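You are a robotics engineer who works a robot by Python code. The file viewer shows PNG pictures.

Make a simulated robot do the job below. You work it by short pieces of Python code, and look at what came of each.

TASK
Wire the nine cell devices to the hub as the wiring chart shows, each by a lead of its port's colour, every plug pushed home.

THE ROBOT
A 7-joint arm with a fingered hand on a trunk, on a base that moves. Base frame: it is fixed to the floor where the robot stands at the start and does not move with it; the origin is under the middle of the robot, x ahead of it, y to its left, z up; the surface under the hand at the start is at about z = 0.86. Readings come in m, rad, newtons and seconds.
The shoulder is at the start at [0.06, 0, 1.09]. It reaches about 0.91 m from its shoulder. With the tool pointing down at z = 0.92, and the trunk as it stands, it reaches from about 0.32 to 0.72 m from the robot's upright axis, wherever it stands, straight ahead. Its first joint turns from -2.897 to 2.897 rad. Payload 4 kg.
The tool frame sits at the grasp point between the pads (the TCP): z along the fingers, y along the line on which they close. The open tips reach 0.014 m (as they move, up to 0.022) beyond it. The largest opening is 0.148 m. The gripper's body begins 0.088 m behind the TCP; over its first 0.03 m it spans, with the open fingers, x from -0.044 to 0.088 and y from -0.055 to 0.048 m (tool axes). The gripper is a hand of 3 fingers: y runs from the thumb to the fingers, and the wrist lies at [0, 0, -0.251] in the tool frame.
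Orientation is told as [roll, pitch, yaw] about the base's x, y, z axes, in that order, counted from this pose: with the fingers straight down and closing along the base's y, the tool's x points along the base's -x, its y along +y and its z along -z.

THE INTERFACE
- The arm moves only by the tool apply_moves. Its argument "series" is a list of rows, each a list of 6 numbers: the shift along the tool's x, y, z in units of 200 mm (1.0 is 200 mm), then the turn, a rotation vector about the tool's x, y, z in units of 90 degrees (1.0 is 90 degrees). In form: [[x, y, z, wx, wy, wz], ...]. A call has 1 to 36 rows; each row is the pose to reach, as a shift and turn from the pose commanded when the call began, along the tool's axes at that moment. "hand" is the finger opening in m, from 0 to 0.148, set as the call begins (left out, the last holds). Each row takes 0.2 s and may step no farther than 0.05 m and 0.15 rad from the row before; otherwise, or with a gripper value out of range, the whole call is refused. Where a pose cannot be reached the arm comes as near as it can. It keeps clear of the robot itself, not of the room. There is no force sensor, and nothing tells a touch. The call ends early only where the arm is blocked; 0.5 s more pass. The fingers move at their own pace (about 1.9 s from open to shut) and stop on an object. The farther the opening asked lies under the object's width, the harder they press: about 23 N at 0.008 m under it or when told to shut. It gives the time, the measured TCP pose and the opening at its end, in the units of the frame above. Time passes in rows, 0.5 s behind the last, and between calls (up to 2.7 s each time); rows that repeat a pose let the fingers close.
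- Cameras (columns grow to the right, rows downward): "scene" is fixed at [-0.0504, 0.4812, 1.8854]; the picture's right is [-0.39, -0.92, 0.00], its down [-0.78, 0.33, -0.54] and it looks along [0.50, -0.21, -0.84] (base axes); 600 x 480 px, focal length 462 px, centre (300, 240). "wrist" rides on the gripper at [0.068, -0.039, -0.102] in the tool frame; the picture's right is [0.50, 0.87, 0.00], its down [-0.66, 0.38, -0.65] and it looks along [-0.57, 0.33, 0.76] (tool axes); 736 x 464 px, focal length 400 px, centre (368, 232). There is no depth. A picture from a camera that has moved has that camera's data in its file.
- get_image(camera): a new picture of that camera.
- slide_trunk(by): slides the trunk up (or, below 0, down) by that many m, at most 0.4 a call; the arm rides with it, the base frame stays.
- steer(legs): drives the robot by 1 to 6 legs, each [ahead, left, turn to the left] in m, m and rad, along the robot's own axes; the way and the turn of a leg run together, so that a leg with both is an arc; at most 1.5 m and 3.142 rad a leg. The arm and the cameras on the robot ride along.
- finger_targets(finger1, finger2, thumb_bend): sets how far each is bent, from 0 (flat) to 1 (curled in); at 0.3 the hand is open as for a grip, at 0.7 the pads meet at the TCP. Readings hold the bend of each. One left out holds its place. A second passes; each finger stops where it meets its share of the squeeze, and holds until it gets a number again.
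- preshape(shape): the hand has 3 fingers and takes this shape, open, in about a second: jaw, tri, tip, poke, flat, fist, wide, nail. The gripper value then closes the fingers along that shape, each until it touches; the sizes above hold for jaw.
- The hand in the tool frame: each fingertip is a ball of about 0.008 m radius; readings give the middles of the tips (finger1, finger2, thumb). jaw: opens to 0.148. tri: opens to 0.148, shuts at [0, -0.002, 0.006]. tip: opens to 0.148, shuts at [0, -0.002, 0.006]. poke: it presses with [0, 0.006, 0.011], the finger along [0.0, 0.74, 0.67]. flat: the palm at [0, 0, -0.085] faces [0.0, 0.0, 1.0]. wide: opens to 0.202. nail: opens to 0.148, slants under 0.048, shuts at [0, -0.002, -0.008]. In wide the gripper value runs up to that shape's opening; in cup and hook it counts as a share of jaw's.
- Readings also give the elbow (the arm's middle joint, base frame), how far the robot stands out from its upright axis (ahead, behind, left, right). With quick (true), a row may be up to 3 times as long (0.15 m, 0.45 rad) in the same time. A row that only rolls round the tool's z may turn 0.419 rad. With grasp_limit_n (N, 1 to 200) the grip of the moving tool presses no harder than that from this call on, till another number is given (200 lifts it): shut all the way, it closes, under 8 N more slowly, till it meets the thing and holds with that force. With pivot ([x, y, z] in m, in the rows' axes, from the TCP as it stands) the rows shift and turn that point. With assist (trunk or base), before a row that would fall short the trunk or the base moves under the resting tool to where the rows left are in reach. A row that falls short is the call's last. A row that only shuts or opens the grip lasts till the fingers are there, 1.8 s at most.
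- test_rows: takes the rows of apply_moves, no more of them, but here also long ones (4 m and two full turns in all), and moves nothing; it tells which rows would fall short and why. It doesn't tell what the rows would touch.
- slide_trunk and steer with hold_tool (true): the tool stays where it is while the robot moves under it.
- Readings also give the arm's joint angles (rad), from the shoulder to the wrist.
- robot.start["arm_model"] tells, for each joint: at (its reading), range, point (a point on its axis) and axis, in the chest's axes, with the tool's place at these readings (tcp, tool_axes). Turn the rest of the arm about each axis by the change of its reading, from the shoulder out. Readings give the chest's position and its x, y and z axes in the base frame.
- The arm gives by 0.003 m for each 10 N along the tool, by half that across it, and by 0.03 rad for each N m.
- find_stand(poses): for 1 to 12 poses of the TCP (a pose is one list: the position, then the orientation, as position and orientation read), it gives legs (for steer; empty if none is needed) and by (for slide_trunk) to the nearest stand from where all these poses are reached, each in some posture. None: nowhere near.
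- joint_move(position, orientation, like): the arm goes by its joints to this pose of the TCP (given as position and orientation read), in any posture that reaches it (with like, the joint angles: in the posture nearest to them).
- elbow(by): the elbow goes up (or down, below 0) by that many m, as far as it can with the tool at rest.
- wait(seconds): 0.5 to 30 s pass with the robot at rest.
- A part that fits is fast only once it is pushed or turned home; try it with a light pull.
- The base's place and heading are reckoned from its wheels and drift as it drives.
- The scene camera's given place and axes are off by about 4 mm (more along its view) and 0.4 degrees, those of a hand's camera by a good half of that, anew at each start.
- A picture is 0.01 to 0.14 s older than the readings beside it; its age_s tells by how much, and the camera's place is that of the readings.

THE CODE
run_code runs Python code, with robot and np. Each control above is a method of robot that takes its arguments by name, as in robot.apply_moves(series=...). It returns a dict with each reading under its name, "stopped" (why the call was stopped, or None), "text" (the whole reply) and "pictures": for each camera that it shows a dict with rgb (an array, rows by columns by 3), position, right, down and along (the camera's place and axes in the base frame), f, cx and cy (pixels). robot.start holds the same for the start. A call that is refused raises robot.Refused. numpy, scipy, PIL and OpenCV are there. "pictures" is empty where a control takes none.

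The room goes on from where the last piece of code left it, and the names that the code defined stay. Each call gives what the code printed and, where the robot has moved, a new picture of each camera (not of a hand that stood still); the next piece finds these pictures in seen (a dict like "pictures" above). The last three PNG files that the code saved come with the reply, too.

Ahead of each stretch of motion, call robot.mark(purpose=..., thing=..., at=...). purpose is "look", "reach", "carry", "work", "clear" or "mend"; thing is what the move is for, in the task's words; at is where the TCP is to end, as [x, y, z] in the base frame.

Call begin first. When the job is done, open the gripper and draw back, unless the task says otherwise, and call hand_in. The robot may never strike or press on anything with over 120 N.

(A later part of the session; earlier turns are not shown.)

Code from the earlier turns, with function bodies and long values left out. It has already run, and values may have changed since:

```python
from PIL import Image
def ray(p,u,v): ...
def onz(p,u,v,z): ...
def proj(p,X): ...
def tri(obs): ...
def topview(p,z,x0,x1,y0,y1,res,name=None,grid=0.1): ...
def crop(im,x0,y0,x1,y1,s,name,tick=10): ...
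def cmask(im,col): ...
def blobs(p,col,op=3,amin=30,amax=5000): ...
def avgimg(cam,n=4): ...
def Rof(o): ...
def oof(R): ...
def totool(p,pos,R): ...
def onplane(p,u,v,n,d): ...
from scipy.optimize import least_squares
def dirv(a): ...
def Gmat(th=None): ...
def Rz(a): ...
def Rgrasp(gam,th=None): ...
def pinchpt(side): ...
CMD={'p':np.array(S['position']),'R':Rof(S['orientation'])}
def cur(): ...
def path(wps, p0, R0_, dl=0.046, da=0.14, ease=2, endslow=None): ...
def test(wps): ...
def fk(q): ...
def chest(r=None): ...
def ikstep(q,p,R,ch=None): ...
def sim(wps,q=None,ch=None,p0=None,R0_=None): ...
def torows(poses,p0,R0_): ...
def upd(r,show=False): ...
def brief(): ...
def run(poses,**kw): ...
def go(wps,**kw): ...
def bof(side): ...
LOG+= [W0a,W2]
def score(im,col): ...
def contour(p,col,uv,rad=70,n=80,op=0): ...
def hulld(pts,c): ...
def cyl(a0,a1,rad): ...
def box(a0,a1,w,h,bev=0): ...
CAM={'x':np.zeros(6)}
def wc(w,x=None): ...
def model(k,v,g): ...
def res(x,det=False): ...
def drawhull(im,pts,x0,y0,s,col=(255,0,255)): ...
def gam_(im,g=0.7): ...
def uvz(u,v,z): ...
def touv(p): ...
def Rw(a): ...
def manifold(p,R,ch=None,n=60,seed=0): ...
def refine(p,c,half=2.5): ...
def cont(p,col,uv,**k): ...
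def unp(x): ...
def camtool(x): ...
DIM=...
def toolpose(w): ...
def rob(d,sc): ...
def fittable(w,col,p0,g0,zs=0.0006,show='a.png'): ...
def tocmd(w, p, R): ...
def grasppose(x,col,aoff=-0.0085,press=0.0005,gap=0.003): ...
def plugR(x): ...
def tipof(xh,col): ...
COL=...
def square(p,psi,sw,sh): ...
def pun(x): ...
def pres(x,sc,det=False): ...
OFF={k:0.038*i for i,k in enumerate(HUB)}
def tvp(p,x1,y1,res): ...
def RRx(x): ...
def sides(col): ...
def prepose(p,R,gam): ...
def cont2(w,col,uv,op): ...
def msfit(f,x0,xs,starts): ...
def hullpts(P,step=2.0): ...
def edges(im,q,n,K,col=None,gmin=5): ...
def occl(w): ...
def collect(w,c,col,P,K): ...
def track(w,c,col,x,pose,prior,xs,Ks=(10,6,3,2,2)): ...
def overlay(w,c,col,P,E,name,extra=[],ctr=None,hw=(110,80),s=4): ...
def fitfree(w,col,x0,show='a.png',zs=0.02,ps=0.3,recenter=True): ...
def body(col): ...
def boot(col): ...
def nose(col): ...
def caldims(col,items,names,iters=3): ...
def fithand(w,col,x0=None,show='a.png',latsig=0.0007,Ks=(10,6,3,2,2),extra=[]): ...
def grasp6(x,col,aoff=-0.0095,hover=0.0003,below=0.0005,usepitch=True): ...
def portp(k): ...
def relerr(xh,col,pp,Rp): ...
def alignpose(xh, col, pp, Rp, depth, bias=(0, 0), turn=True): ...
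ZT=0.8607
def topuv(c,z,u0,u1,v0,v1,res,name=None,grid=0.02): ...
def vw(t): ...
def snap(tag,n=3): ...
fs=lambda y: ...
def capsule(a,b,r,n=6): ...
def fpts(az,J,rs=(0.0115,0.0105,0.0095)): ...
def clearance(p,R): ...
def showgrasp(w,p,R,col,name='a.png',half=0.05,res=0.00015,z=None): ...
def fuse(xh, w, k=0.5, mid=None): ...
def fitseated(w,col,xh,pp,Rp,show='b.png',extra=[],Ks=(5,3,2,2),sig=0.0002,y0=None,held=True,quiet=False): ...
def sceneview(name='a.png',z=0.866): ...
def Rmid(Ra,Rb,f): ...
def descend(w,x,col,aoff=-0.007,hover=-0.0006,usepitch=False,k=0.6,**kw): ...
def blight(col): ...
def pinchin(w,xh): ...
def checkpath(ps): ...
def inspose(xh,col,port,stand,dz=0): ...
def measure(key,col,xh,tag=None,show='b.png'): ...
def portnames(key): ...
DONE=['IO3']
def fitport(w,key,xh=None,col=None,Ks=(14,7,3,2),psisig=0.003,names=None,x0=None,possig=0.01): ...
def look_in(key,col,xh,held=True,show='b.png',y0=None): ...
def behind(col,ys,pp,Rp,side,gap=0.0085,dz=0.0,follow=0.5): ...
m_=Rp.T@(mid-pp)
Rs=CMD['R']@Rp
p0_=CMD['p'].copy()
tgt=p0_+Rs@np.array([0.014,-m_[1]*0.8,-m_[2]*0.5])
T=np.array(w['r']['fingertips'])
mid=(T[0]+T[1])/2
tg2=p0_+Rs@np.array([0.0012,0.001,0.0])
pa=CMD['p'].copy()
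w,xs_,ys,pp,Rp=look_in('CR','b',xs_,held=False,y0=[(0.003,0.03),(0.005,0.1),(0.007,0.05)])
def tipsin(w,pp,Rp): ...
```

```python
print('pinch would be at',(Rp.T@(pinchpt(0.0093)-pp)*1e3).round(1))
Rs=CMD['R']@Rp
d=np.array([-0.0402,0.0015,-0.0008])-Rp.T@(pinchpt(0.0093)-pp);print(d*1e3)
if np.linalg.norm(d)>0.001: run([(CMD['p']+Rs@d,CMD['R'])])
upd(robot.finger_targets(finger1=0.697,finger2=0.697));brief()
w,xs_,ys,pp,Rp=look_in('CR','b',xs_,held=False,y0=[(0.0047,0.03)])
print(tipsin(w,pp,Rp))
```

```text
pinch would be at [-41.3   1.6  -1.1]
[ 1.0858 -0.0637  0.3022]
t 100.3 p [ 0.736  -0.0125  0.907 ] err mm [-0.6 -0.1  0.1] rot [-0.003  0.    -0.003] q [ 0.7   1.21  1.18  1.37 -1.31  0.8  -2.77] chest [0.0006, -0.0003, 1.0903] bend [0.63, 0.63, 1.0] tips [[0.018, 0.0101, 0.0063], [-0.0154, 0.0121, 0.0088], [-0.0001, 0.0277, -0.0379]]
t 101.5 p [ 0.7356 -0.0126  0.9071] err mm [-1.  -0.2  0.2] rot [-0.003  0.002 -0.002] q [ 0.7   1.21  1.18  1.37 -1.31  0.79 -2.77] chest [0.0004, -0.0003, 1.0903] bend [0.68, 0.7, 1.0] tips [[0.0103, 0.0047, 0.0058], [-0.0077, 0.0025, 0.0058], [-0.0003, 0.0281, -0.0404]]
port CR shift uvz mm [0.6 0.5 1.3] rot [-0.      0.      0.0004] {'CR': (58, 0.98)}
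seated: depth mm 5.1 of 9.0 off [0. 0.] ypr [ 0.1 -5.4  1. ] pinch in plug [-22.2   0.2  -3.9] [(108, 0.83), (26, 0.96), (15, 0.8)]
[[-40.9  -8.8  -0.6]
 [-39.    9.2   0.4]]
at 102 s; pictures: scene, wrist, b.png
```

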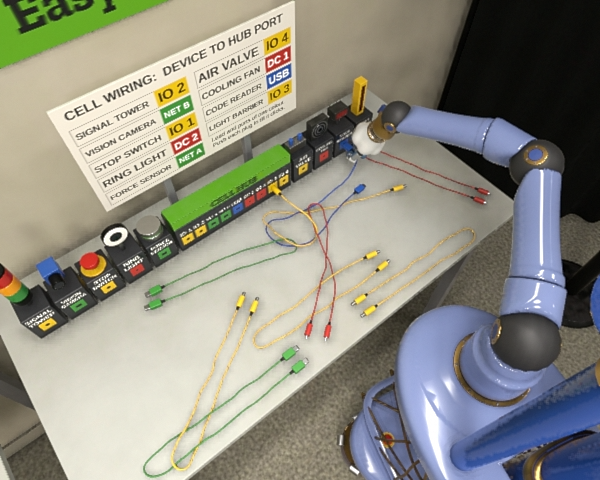

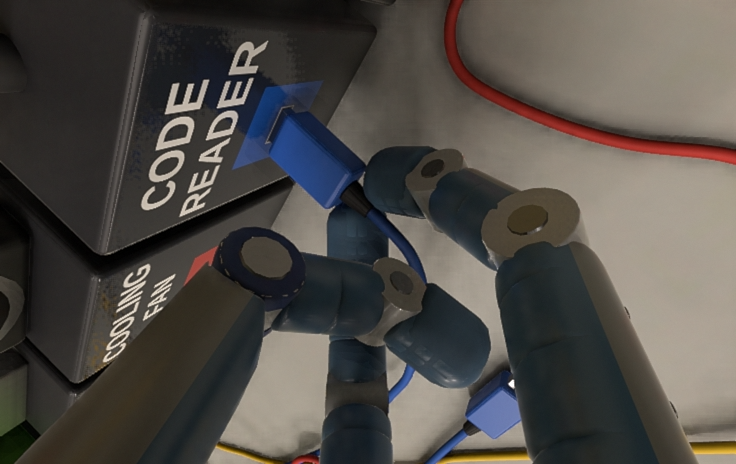

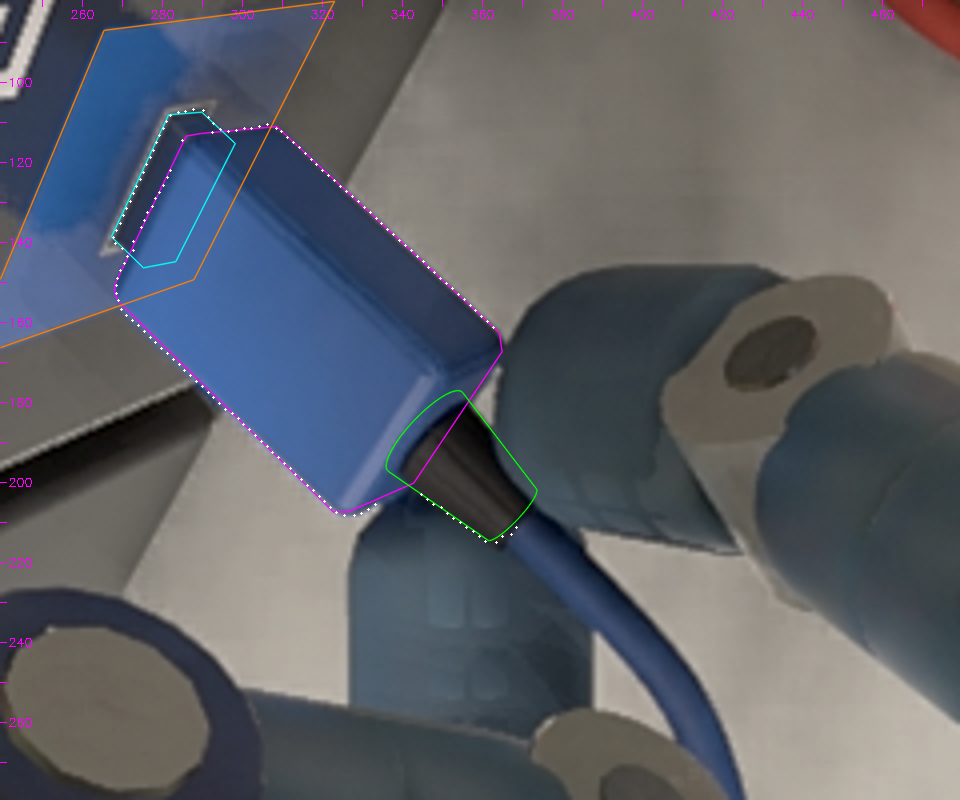

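```python
Rs=CMD['R']@Rp
p0_=CMD['p'].copy()
tgt=p0_+Rs@np.array([0.0125,0,0.0005])
robot.mark(purpose='work',thing='blue plug into the code reader',at=list(map(float,tgt)))
run([(p0_+(tgt-p0_)*f,CMD['R']) for f in(0.15,0.35,0.55,0.72,0.87,1.0)])
w,xs_,ys,pp,Rp=look_in('CR','b',xs_,held=False,y0=[(0.005,0.0),(0.007,0.0),(0.009,0.0)])
print(tipsin(w,pp,Rp))
```

```text
t 103.2 p [ 0.7422 -0.012   0.9057] err mm [-6.5 -2.9 -1.7] rot [-0.005  0.014 -0.003] q [ 0.66  1.23  1.18  1.31 -1.29  0.82 -2.81] chest [-0.0008, -0.0009, 1.0891] bend [0.67, 0.69, 1.0] tips [[0.0108, 0.007, 0.0084], [-0.0079, 0.005, 0.0057], [0.0, 0.0266, -0.0402]]
port CR shift uvz mm [-0.6  0.5  0.7] rot [-0.      0.0001  0.    ] {'CR': (73, 0.99)}
seated: depth mm 8.7 of 9.0 off [0. 0.] ypr [ 0.9 -2.7 -0.2] pinch in plug [-19.4   1.2  -4.5] [(86, 0.95), 0, (17, 0.59)]
[[-33.8  -8.7  -4.6]
 [-33.4  10.   -1.3]]
at 103 s; pictures: scene, wrist, b.png
```

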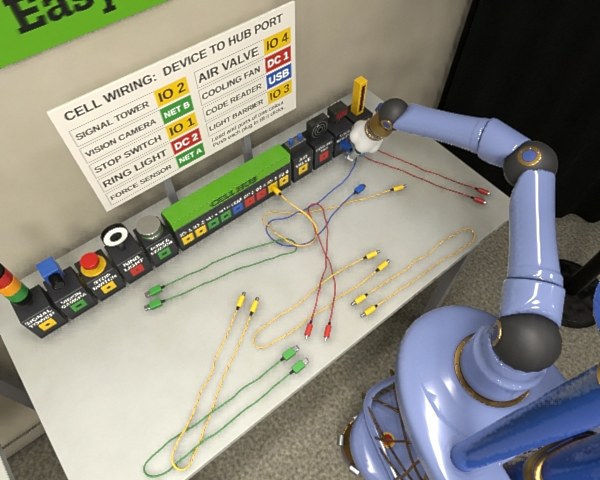

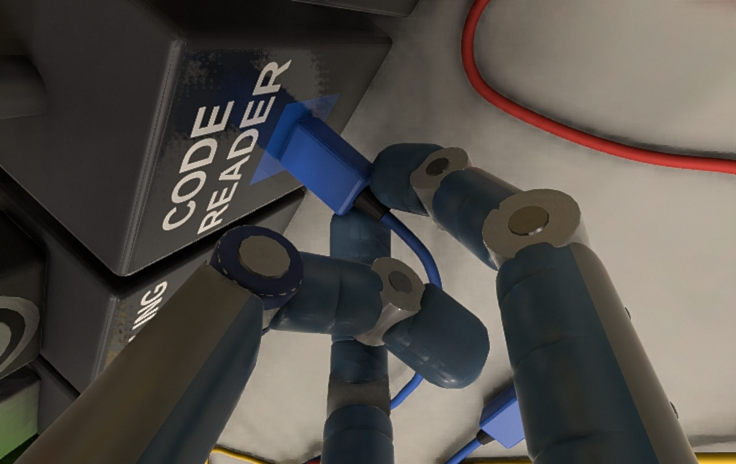

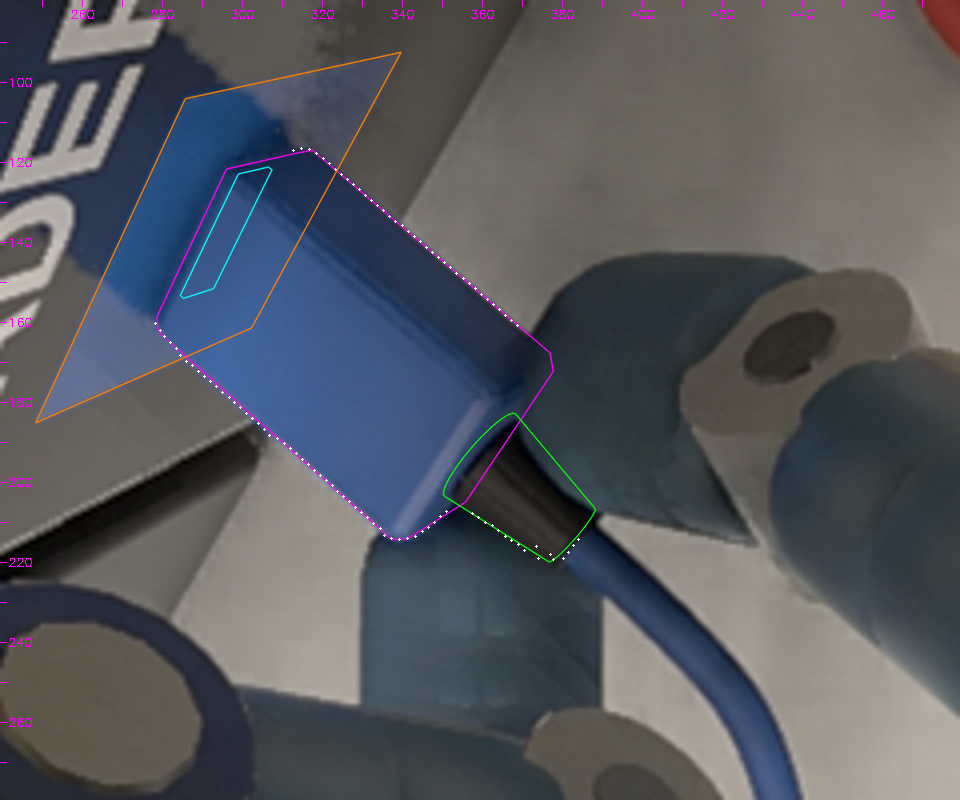

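```python
Rs=CMD['R']@Rp
p0_=CMD['p'].copy()
tgt=p0_+Rs@np.array([-0.011,0,-0.001])
robot.mark(purpose='clear',thing='blue plug in the code reader',at=list(map(float,tgt)))
run([(p0_+(tgt-p0_)*f,CMD['R']) for f in(0.4,0.75,1.0)])
upd(robot.finger_targets(finger1=0.622,finger2=0.622));brief()
w,xs_,ys,pp,Rp=look_in('CR','b',xs_,held=False,y0=[(0.007,0.0),(0.009,0.0)])
print(tipsin(w,pp,Rp))
xb=fitfree(w,'b',np.r_[0.628,0.0135,ZT+0.0057,-1.22],zs=0.001,ps=0.02,recenter=False)
sc=sceneview('c.png')
```

```text
t 104.3 p [ 0.7373 -0.0136  0.905 ] err mm [-0.8 -1.6 -1.2] rot [-0.006  0.005 -0.002] q [ 0.69  1.21  1.18  1.36 -1.3   0.79 -2.78] chest [-0.0001, -0.0001, 1.0906] bend [0.71, 0.7, 1.0] tips [[0.0092, -0.0009, 0.0053], [-0.0093, -0.0011, 0.0057], [-0.0001, 0.0271, -0.0411]]
t 105.5 p [ 0.7376 -0.0124  0.9062] err mm [-0.5 -0.4 -0. ] rot [-0.003  0.004 -0.003] q [ 0.69  1.21  1.18  1.36 -1.3   0.79 -2.78] chest [-0.0001, 0.0002, 1.0906] bend [0.62, 0.62, 1.0] tips [[0.02, 0.011, 0.0065], [-0.021, 0.0105, 0.0065], [0.0, 0.0292, -0.0382]]
port CR shift uvz mm [0.3 0.5 1.7] rot [-0.      0.      0.0008] {'CR': (58, 0.97)}
seated: depth mm 7.9 of 9.0 off [0. 0.] ypr [-0.2 -5.7  1.2] pinch in plug [-27.8   2.1  -8.7] [(100, 0.77), 0, (32, 0.84)]
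[[-43.4 -18.1  -4.4]
 [-43.1  22.9  -4.3]]
plug b [0.6283 0.0134 0.8664] above rest mm 0.0 yaw -1.232 pitch,roll deg [-0.1  0. ] [(11, 1.0), 0, (14, 0.43)]
at 105 s; pictures: scene, wrist, b.png, a.png, c.png
```

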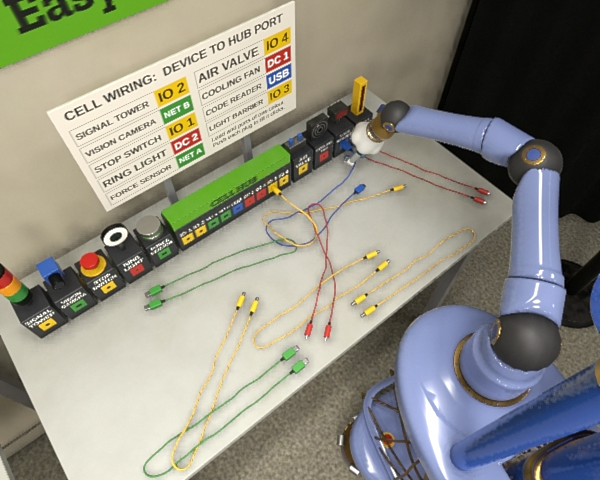

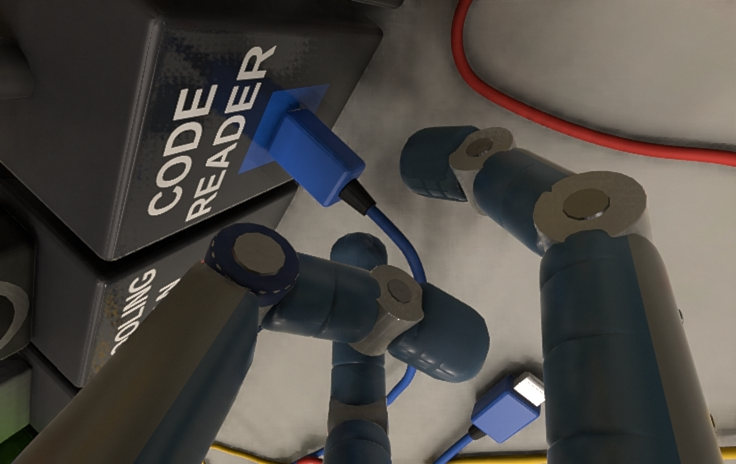

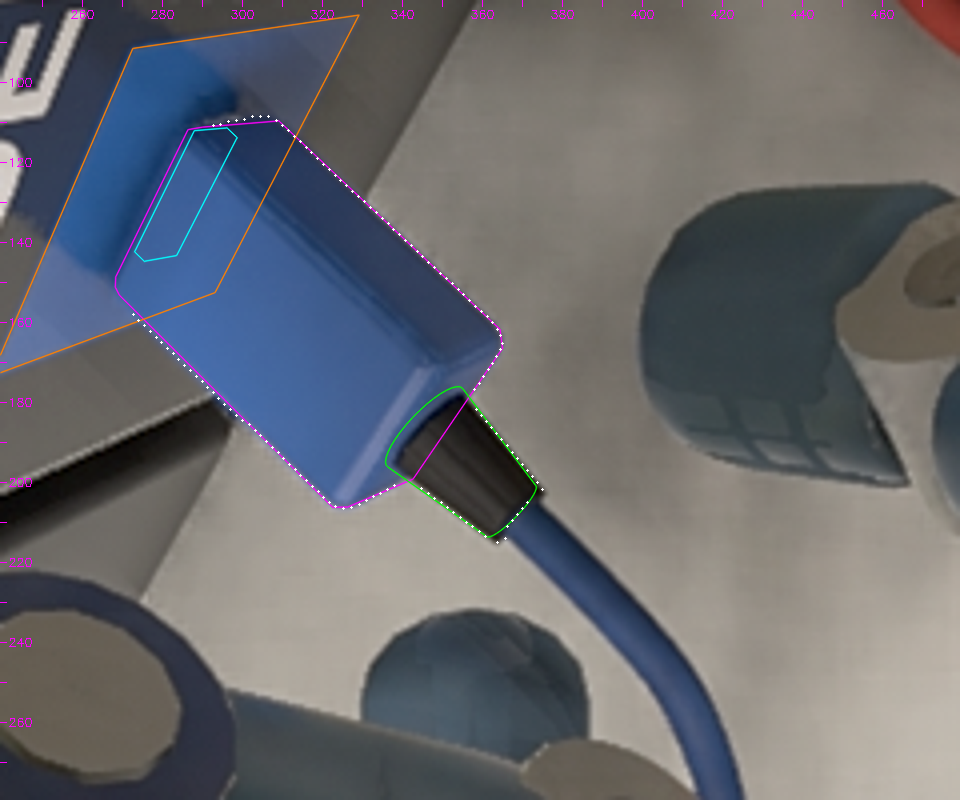

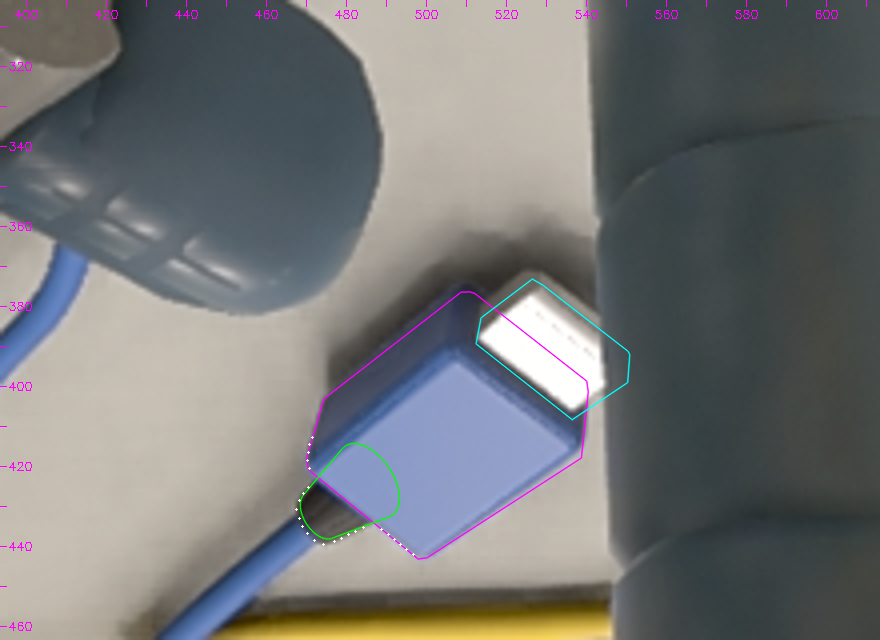

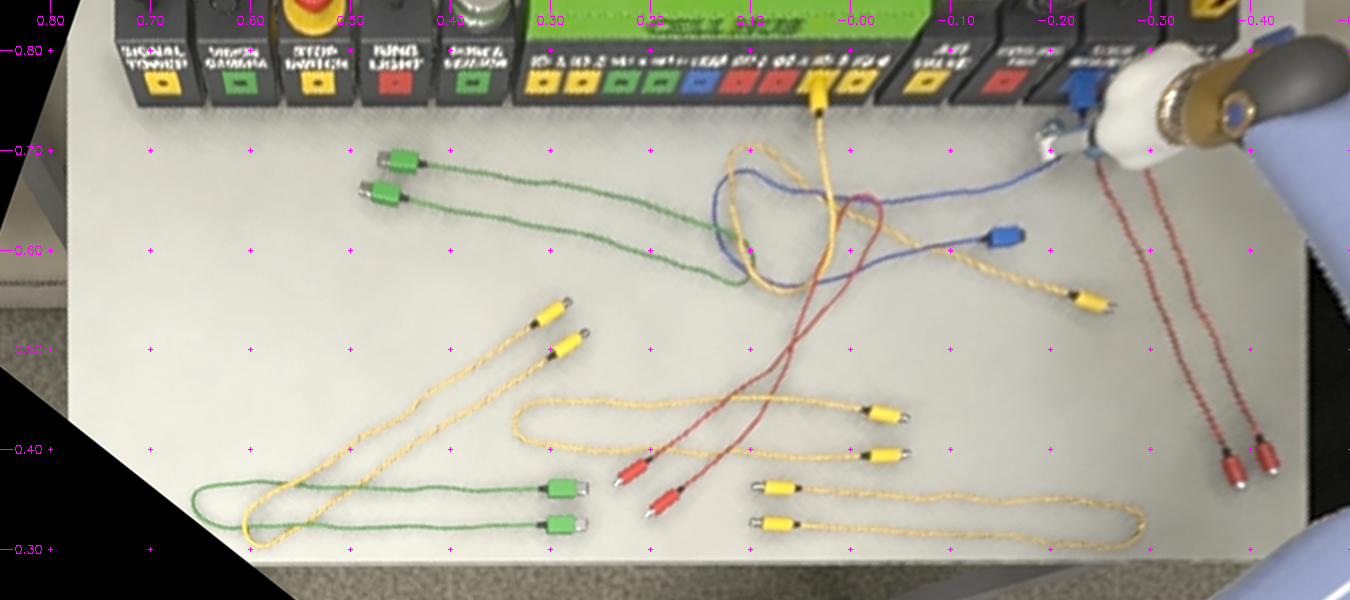

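```python
def portedges(w,key,pp,Rp,K=2):
    ct=camtool(CAM['x']);im=w['rgb'].astype(np.float32);O=occl(w);ch=np.stack([im[...,0]-im[...,1],im[...,2]-im[...,1],0*im[...,0]],-1);E={}
    for k in portnames(key)+([key] if key in DONE else []):
        q,n=hullpts(proj(ct,(box(0,1e-5,.03,.03)+[0,OFF[k]-OFF[key],0])@Rp.T+pp),2.0);keep=np.ones(len(q),bool)
        for o in O+w.get('occ',[]): keep&=hulld(o,q)>3
        if keep.any():
            e=edges(im,q[keep],n[keep],K,COL[k],gmin=6)
            if len(e)<0.5*keep.sum(): e=edges(ch,q[keep],n[keep],K,None,gmin=2.5)
            if len(e)>8:E[k]=e
    return E
def joint(w,key,col,y,pp,Rp,depths=None,show='b.png',angsig=0.1):
    ct=camtool(CAM['x']);nl=DIM[col]['nl'];Lh=DIM[col]['L']/2
    def pose(z):
        y=z[:6];R=Rp@RRx(y);c_=pp+z[6:9]+Rp@np.r_[0,y[1:3]]+R[:,0]*(y[0]-nl-Lh)
        def P(m):
            m=m.copy();m[:,0]=np.minimum(m[:,0],Lh+max(nl-y[0],1e-4));return m@R.T+c_
        return P
    z=np.r_[y,0,0,0];ms=(body(col),nose(col),boot(col))
    def cost(z,E,EP):
        P=pose(z)
        return np.concatenate([rob(hulld(proj(ct,P(m)),e),0.5)*k for m,e,k in zip(ms,E,(1,0.7,0.5)) if len(e)]+[rob(hulld(proj(ct,(box(0,1e-5,.03,.03)+[0,OFF[k]-OFF[key],0])@Rp.T+pp+z[6:9]),e)-0.1,0.5) for k,e in EP.items()]+[z[1:3]/0.0002*3,z[3:6]/angsig,z[6:9]/0.002*2,[z[5]*200*(col in'yr')]])
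    xs=np.r_[[.001]*3,[.05]*3,[.001]*3]
    for K in(3,2):
        w['occ']=[proj(ct,pose(z)(m)) for m in ms[:2]];E=collect(w,ct,col,pose(z),K);EP=portedges(w,key,pp+z[6:9],Rp,K)
        s=least_squares(cost,z,args=(E,EP),x_scale=xs,max_nfev=30);z=s.x
    print('joint: depth %.2f'%(z[0]*1e3),'off',(z[1:3]*1e3).round(2),'ypr',np.degrees(z[3:6]).round(1),'port shift',(Rp.T@z[6:9]*1e3).round(1),'cost %.1f'%s.cost,[len(e) for e in E],{k:len(e) for k,e in EP.items()})
    for d in depths or []:
        s=least_squares(lambda t:cost(np.r_[d,t],E,EP),z[1:],x_scale=xs[1:],max_nfev=30);print('  d %.1f cost %.1f'%(d*1e3,s.cost),np.degrees(s.x[2:5]).round(1),(Rp.T@s.x[5:8]*1e3).round(1))
    if show: overlay(w,ct,col,pose(z),list(E)+list(EP.values()),show,[proj(ct,(box(0,1e-5,.03,.03)+[0,OFF[k]-OFF[key],0])@Rp.T+pp+z[6:9]) for k in EP],ctr=(340,170),hw=(120,100))
    return z
z=joint(w,'CR','b',ys,pp,Rp,[0.007,0.008,0.0085,0.009,0.0095])
print([q['tag'] for q in LOG][-40:])
crop(gam_(w['rgb'],0.6),235,80,335,180,9,'a.png');
```

```text
joint: depth 8.38 off [0.1 0.1] ypr [-1.1 -3.6  1.7] port shift [-0.5 -0.5  0.9] cost 20.5 [99, 0, 35] {'CR': 83}
  d 7.0 cost 43.9 [ 2.8 -9.9  1.6] [ 0.1  0.2 -0.2]
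  d 8.0 cost 23.1 [-0.1 -5.4  1.5] [-0.3 -0.3  0.5]
  d 8.5 cost 20.8 [-1.4 -3.1  1.7] [-0.6 -0.6  1.1]
  d 9.0 cost 28.1 [-2.8 -0.7  3.5] [-1.1 -1.   1.9]
  d 9.5 cost 44.1 [-3.9  1.2  6.3] [-1.6 -1.5  2.8]
['preY2g', 'atY2d', 'gripY2d', 'IO3b', 'IO3c', 'IO3d', 'IO3e', 'IO3f', 'lay', 'laid', 'atY2e', 'lightY2e', 'firmY2e', 'IO3g', 'IO3h', 'IO3i', 'IO3j', 'IO3k', 'IO3l', 'IO3m', 'IO3n', 'IO3o', 'IO3p', 'IO3q', 'preB1', 'at', 'light', 'firm', 'CR', 'CRin', 'CRin', 'CRin', 'CRin', 'CRin', 'CRin', 'CRin', 'CRin', 'CRin', 'CRin', 'CRin']
at 105 s; pictures: b.png, a.png
```

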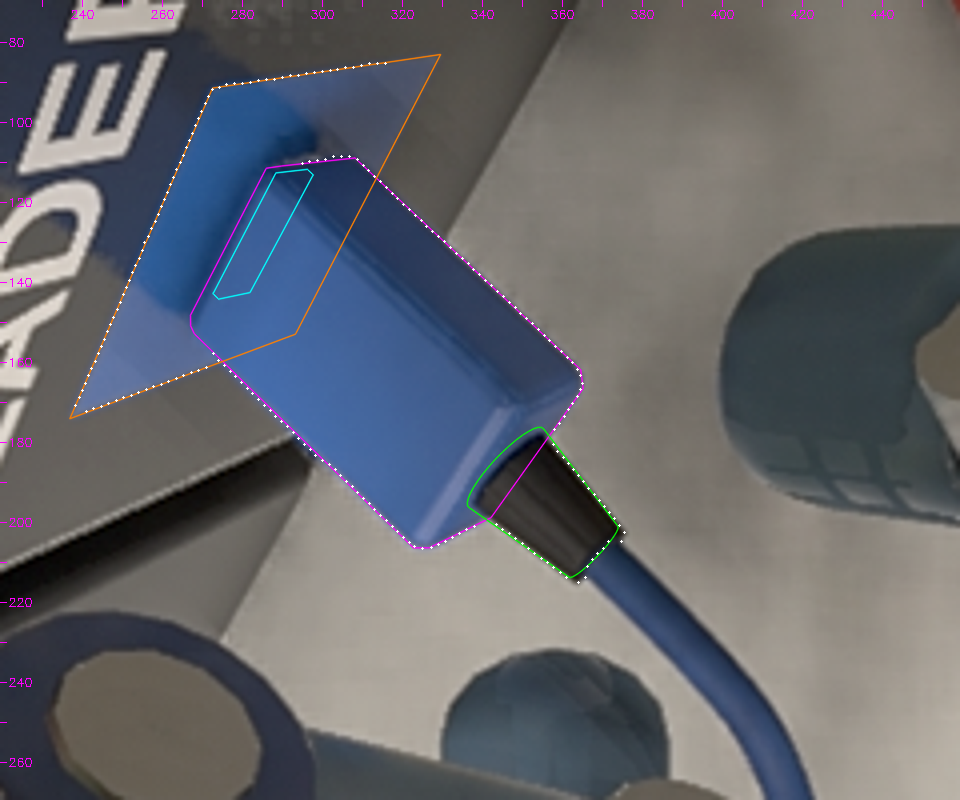

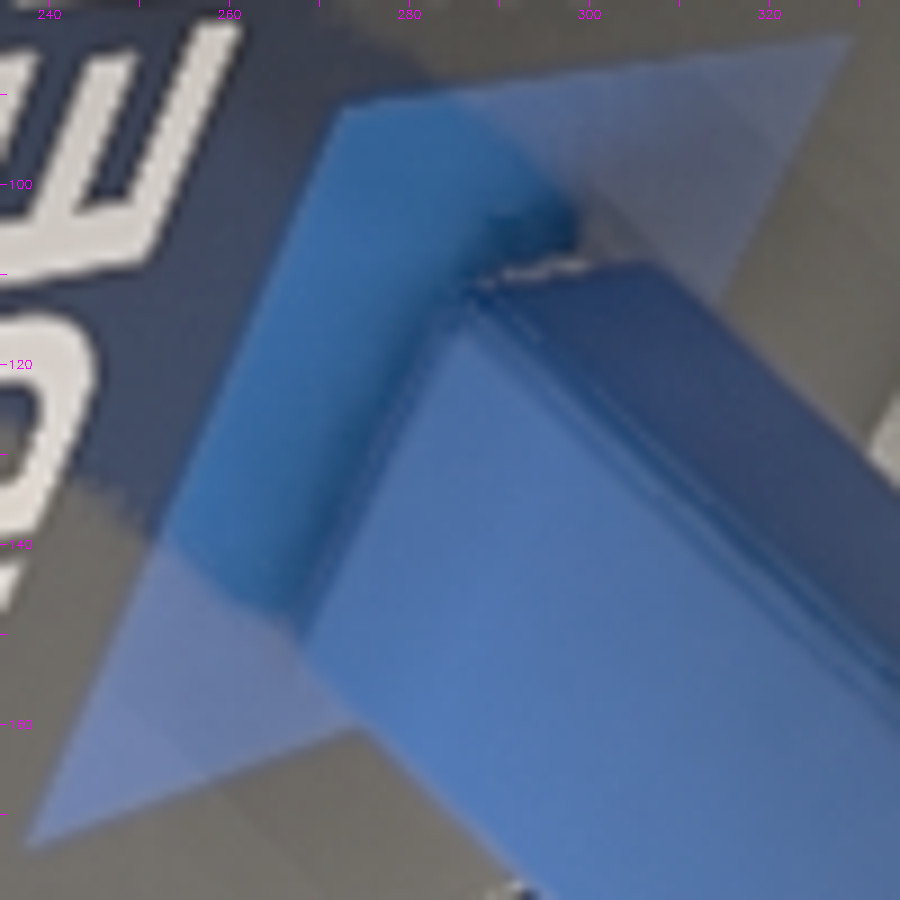

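```python
w2=LOG[-2]
pp2,Rp2,sq_,xx=fitport(w2,'CR',None,'b',Ks=(6,4,3,2),names=['CR'],possig=0.0005)
z2=joint(w2,'CR','b',np.r_[0.0087,0,0,0.01,-0.04,0],pp2,Rp2,[0.008,0.0085,0.009,0.0095],show=None)
crop(gam_(w2['rgb'],0.6),245,90,345,190,9,'a.png');
for t in('IO3p','IO3q'):
    w3=vw(t)
    pp3,Rp3,sq_,xx=fitport(w3,'IO3',None,'y',Ks=(6,4,3,2),names=['IO4','IO3','DC2','DC1'],possig=0.0005)
    z3=joint(w3,'IO3','y',np.r_[0.0116,0,0,0,0,0],pp3,Rp3,[0.0105,0.011,0.0115,0.012],show='b.png')
```

```text
port CR shift uvz mm [-0.6  0.5  0.7] rot [-0.      0.0001  0.    ] {'CR': (73, 0.99)}
joint: depth 8.86 off [0.01 0.03] ypr [ 0.1 -1.3 -0.5] port shift [-0.2 -0.3  0.5] cost 13.8 [86, 0, 17] {'CR': 106}
  d 8.0 cost 27.2 [ 2.6 -5.   5.4] [ 0.  0. -0.]
  d 8.5 cost 17.6 [ 1.1 -2.8  0.7] [-0.1 -0.1  0.2]
  d 9.0 cost 14.8 [-0.3 -0.5  0.2] [-0.3 -0.4  0.7]
  d 9.5 cost 27.2 [-0.4 -0.3  1. ] [-0.4 -0.4  0.8]
port IO3 shift uvz mm [1.  0.4 0.8] rot [-0.0003  0.0004  0.0006] {'IO4': (83, 1.0), 'IO3': (65, 1.0), 'DC2': (30, 1.0)}
joint: depth 11.54 off [0.05 0.04] ypr [-0.7 -1.4 -0. ] port shift [-0.  -0.   0.1] cost 24.8 [78, 0, 9] {'IO4': 124, 'DC2': 44, 'IO3': 94}
  d 10.5 cost 32.0 [-0.6 -1.4 -0. ] [-0.  -0.   0.1]
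  d 11.0 cost 29.0 [-0.6 -1.5 -0. ] [-0. -0.  0.]
  d 11.5 cost 24.9 [-0.7 -1.4 -0. ] [-0.  -0.   0.1]
  d 12.0 cost 28.0 [-0.9 -1.2 -0. ] [-0.  -0.   0.1]
port IO3 shift uvz mm [-1.   1.5  1.9] rot [-0.0004  0.0006  0.0004] {'IO4': (77, 1.0), 'IO3': (70, 1.0), 'DC2': (37, 1.0)}
joint: depth 11.59 off [0.03 0.03] ypr [-0.7 -0.1 -0. ] port shift [-0.1 -0.1  0.2] cost 36.2 [83, 0, 38] {'IO4': 115, 'DC2': 56, 'IO3': 103}
  d 10.5 cost 51.6 [-1.2  0.6 -0. ] [-0.1 -0.1  0.2]
  d 11.0 cost 46.6 [-0.6 -0.3 -0. ] [-0.1 -0.   0.1]
  d 11.5 cost 36.6 [-0.3 -0.6 -0. ] [-0.1 -0.1  0.1]
  d 12.0 cost 42.4 [-1.2  0.6 -0. ] [-0.2 -0.2  0.3]
at 105 s; pictures: a.png, b.png
```

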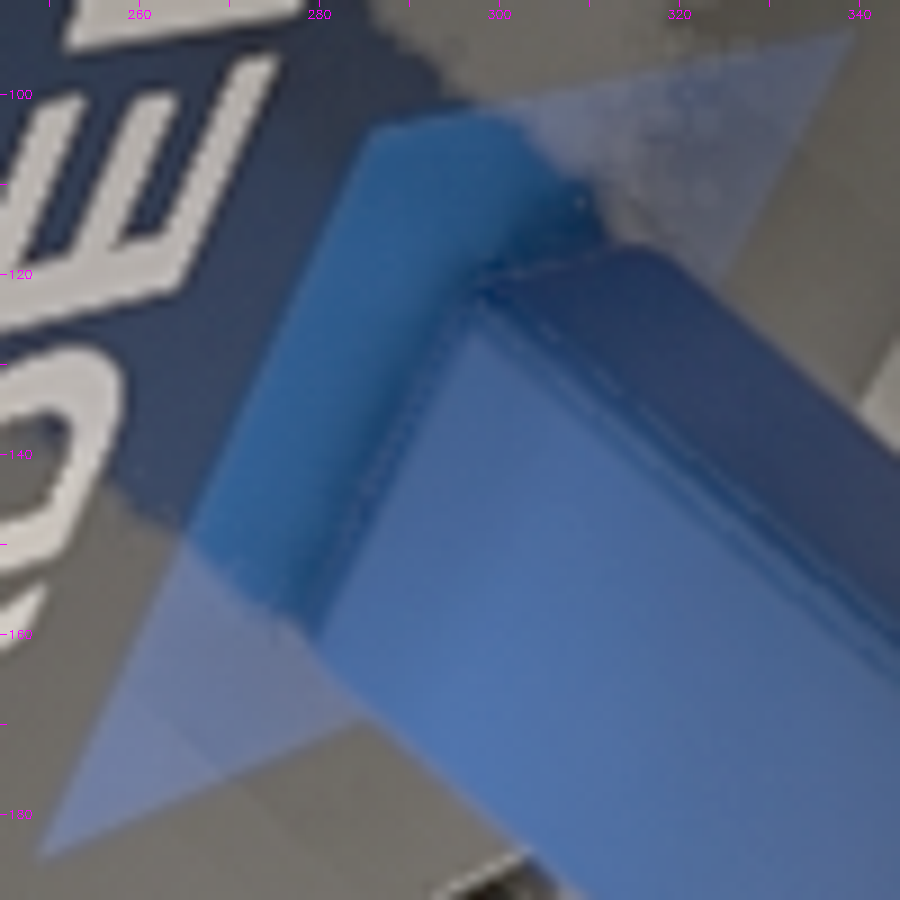

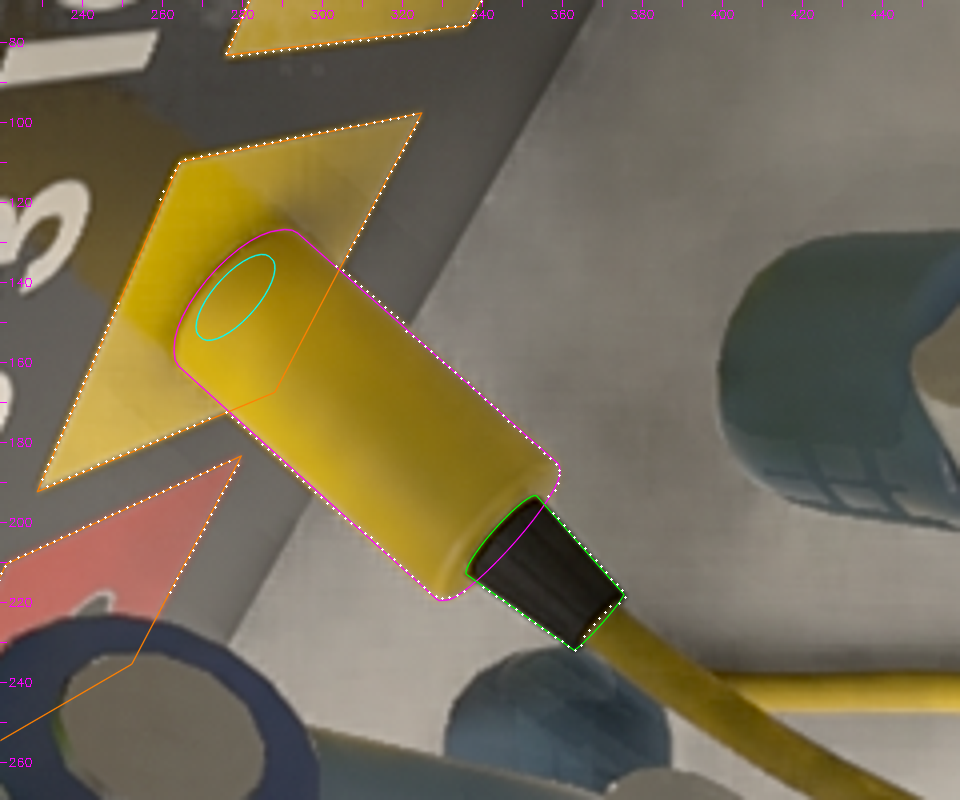

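```python
pp_=pp+z[6:9]
print('pinch would be at',(Rp.T@(pinchpt(0.0093)-pp_)*1e3).round(1),tipsin(w,pp_,Rp))
Rs=CMD['R']@Rp
robot.mark(purpose='work',thing='blue plug into the code reader',at=list(map(float,CMD['p']+Rs@[0.007,0,0])))
upd(robot.finger_targets(finger1=0.693,finger2=0.693));brief()
m_=Rp.T@(pinchpt(0.0093)-pp_)
p0_=CMD['p'].copy()
tgt=p0_+Rs@np.array([-0.0335-m_[0]+0.005,-m_[1]*0.7,0.001])
run([(p0_+(tgt-p0_)*f,CMD['R']) for f in(0.3,0.65,0.87,1.0)])
def seat(key,col,xh,y0,depths=None):
    w,x,y,pp,Rp=look_in(key,col,xh,held=False,y0=y0,show=None)
    z=joint(w,key,col,y,pp,Rp,depths);pp=pp+z[6:9];print('tips',tipsin(w,pp,Rp).tolist());return w,z[:6],pp,Rp
w,ys,pp,Rp=seat('CR','b',xs_,[(0.009,0.0)])
```

```text
pinch would be at [-38.3   2.4  -2.2] [[-42.9 -17.6  -5.3]
 [-42.5  23.4  -5.2]]
t 106.7 p [ 0.7384 -0.0135  0.9056] err mm [ 0.3 -1.5 -0.6] rot [-0.003  0.004 -0.003] q [ 0.69  1.21  1.18  1.36 -1.3   0.79 -2.78] chest [-0.0001, 0.0001, 1.0906] bend [0.69, 0.69, 1.0] tips [[0.0076, 0.005, 0.007], [-0.0094, 0.0052, 0.0059], [0.0001, 0.0275, -0.0376]]
t 108.0 p [ 0.7436 -0.0139  0.9071] err mm [-4.4 -2.9 -0.2] rot [-0.005  0.008 -0.002] q [ 0.67  1.22  1.18  1.31 -1.29  0.81 -2.81] chest [-0.0014, -0.0003, 1.0899] bend [0.68, 0.67, 1.0] tips [[0.007, 0.007, 0.0073], [-0.0098, 0.0072, 0.0077], [-0.0002, 0.0278, -0.0393]]
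port CR shift uvz mm [0.  1.2 1. ] rot [-0.  0. -0.] {'CR': (73, 0.99)}
seated: depth mm 8.4 of 9.0 off [0. 0.] ypr [-1.3 -1.1  1.2] pinch in plug [-19.8   0.5  -4. ] [(86, 0.84), 0, (15, 0.8)]
joint: depth 8.60 off [0.08 0.07] ypr [-1.4 -0.3  1.2] port shift [-0.2 -0.2  0.5] cost 13.9 [85, 0, 14] {'CR': 106}
tips [[-33.9, -6.8, -3.5], [-33.8, 10.0, -4.0]]
at 108 s; pictures: scene, wrist, b.png
```

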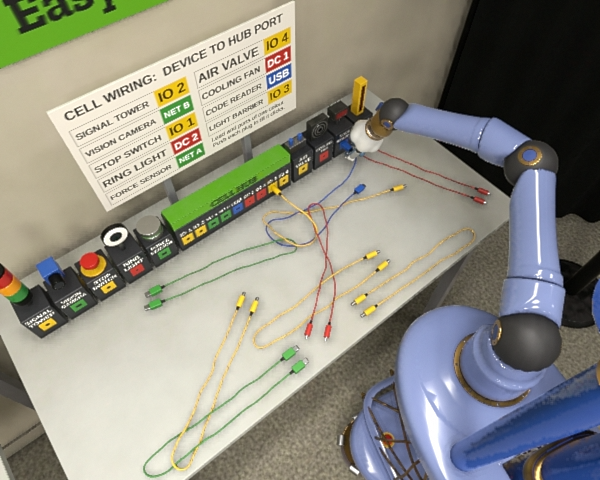

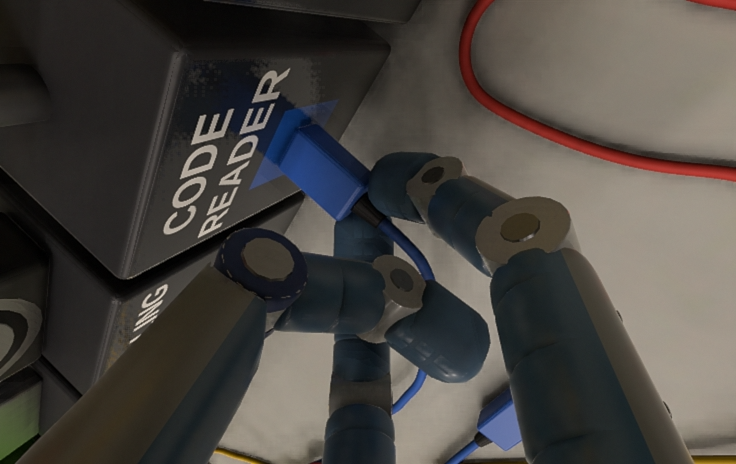

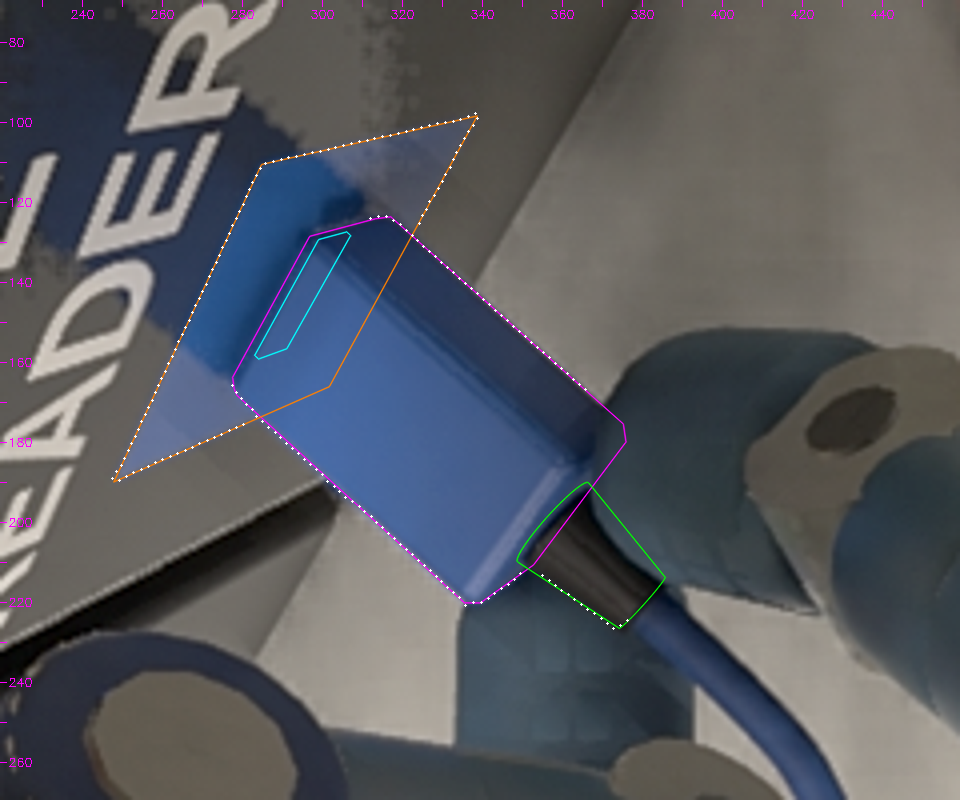

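```python
Rs=CMD['R']@Rp
p0_=CMD['p'].copy()
tgt=p0_+Rs@np.array([-0.0065,0,-0.0005])
robot.mark(purpose='clear',thing='blue plug in the code reader',at=list(map(float,tgt)))
run([(p0_+(tgt-p0_)*f,CMD['R']) for f in(0.55,1.0)])
upd(robot.finger_targets(finger1=0.622,finger2=0.622));brief()
w,ys,pp,Rp=seat('CR','b',xs_,[(0.009,0.0)],[0.008,0.0085,0.009])
crop(gam_(w['rgb'],0.6),240,85,340,185,9,'a.png');
```

```text
t 108.9 p [ 0.7381 -0.0142  0.9039] err mm [-3.6 -1.4 -2.8] rot [-0.007  0.009 -0.   ] q [ 0.68  1.21  1.18  1.34 -1.29  0.8  -2.79] chest [-0.0005, -0.0002, 1.091] bend [0.7, 0.7, 1.0] tips [[0.0093, 0.0002, 0.005], [-0.0087, -0.0002, 0.0061], [-0.0003, 0.0281, -0.0411]]
t 110.1 p [ 0.7415 -0.0146  0.9069] err mm [-0.2 -1.8  0.2] rot [-0.003  0.004 -0.001] q [ 0.68  1.21  1.18  1.33 -1.29  0.8  -2.8 ] chest [-0.0, -0.0, 1.091] bend [0.62, 0.62, 0.99] tips [[0.0188, 0.0109, 0.0059], [-0.02, 0.011, 0.0058], [-0.0001, 0.0278, -0.038]]
port CR shift uvz mm [ 0.2 -0.   0.9] rot [-0.      0.0001  0.0005] {'CR': (47, 1.0)}
seated: depth mm 8.3 of 9.0 off [0.1 0. ] ypr [-0.3 -3.8  1.1] pinch in plug [-25.4   0.2  -5.5] [(98, 0.79), 0, (34, 0.74)]
joint: depth 8.54 off [0.13 0.1 ] ypr [-0.7 -2.4  0.7] port shift [-0.3 -0.3  0.7] cost 19.4 [98, 0, 34] {'CR': 67}
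  d 8.0 cost 26.9 [ 1.1 -5.3  0.8] [0.  0.1 0. ]
  d 8.5 cost 19.4 [-0.6 -2.6  0.6] [-0.3 -0.3  0.7]
  d 9.0 cost 26.1 [-2.  -0.1  4. ] [-0.7 -0.8  1.4]
tips [[-39.6, -18.5, -3.5], [-39.8, 20.3, -3.5]]
at 110 s; pictures: scene, wrist, b.png, a.png
```

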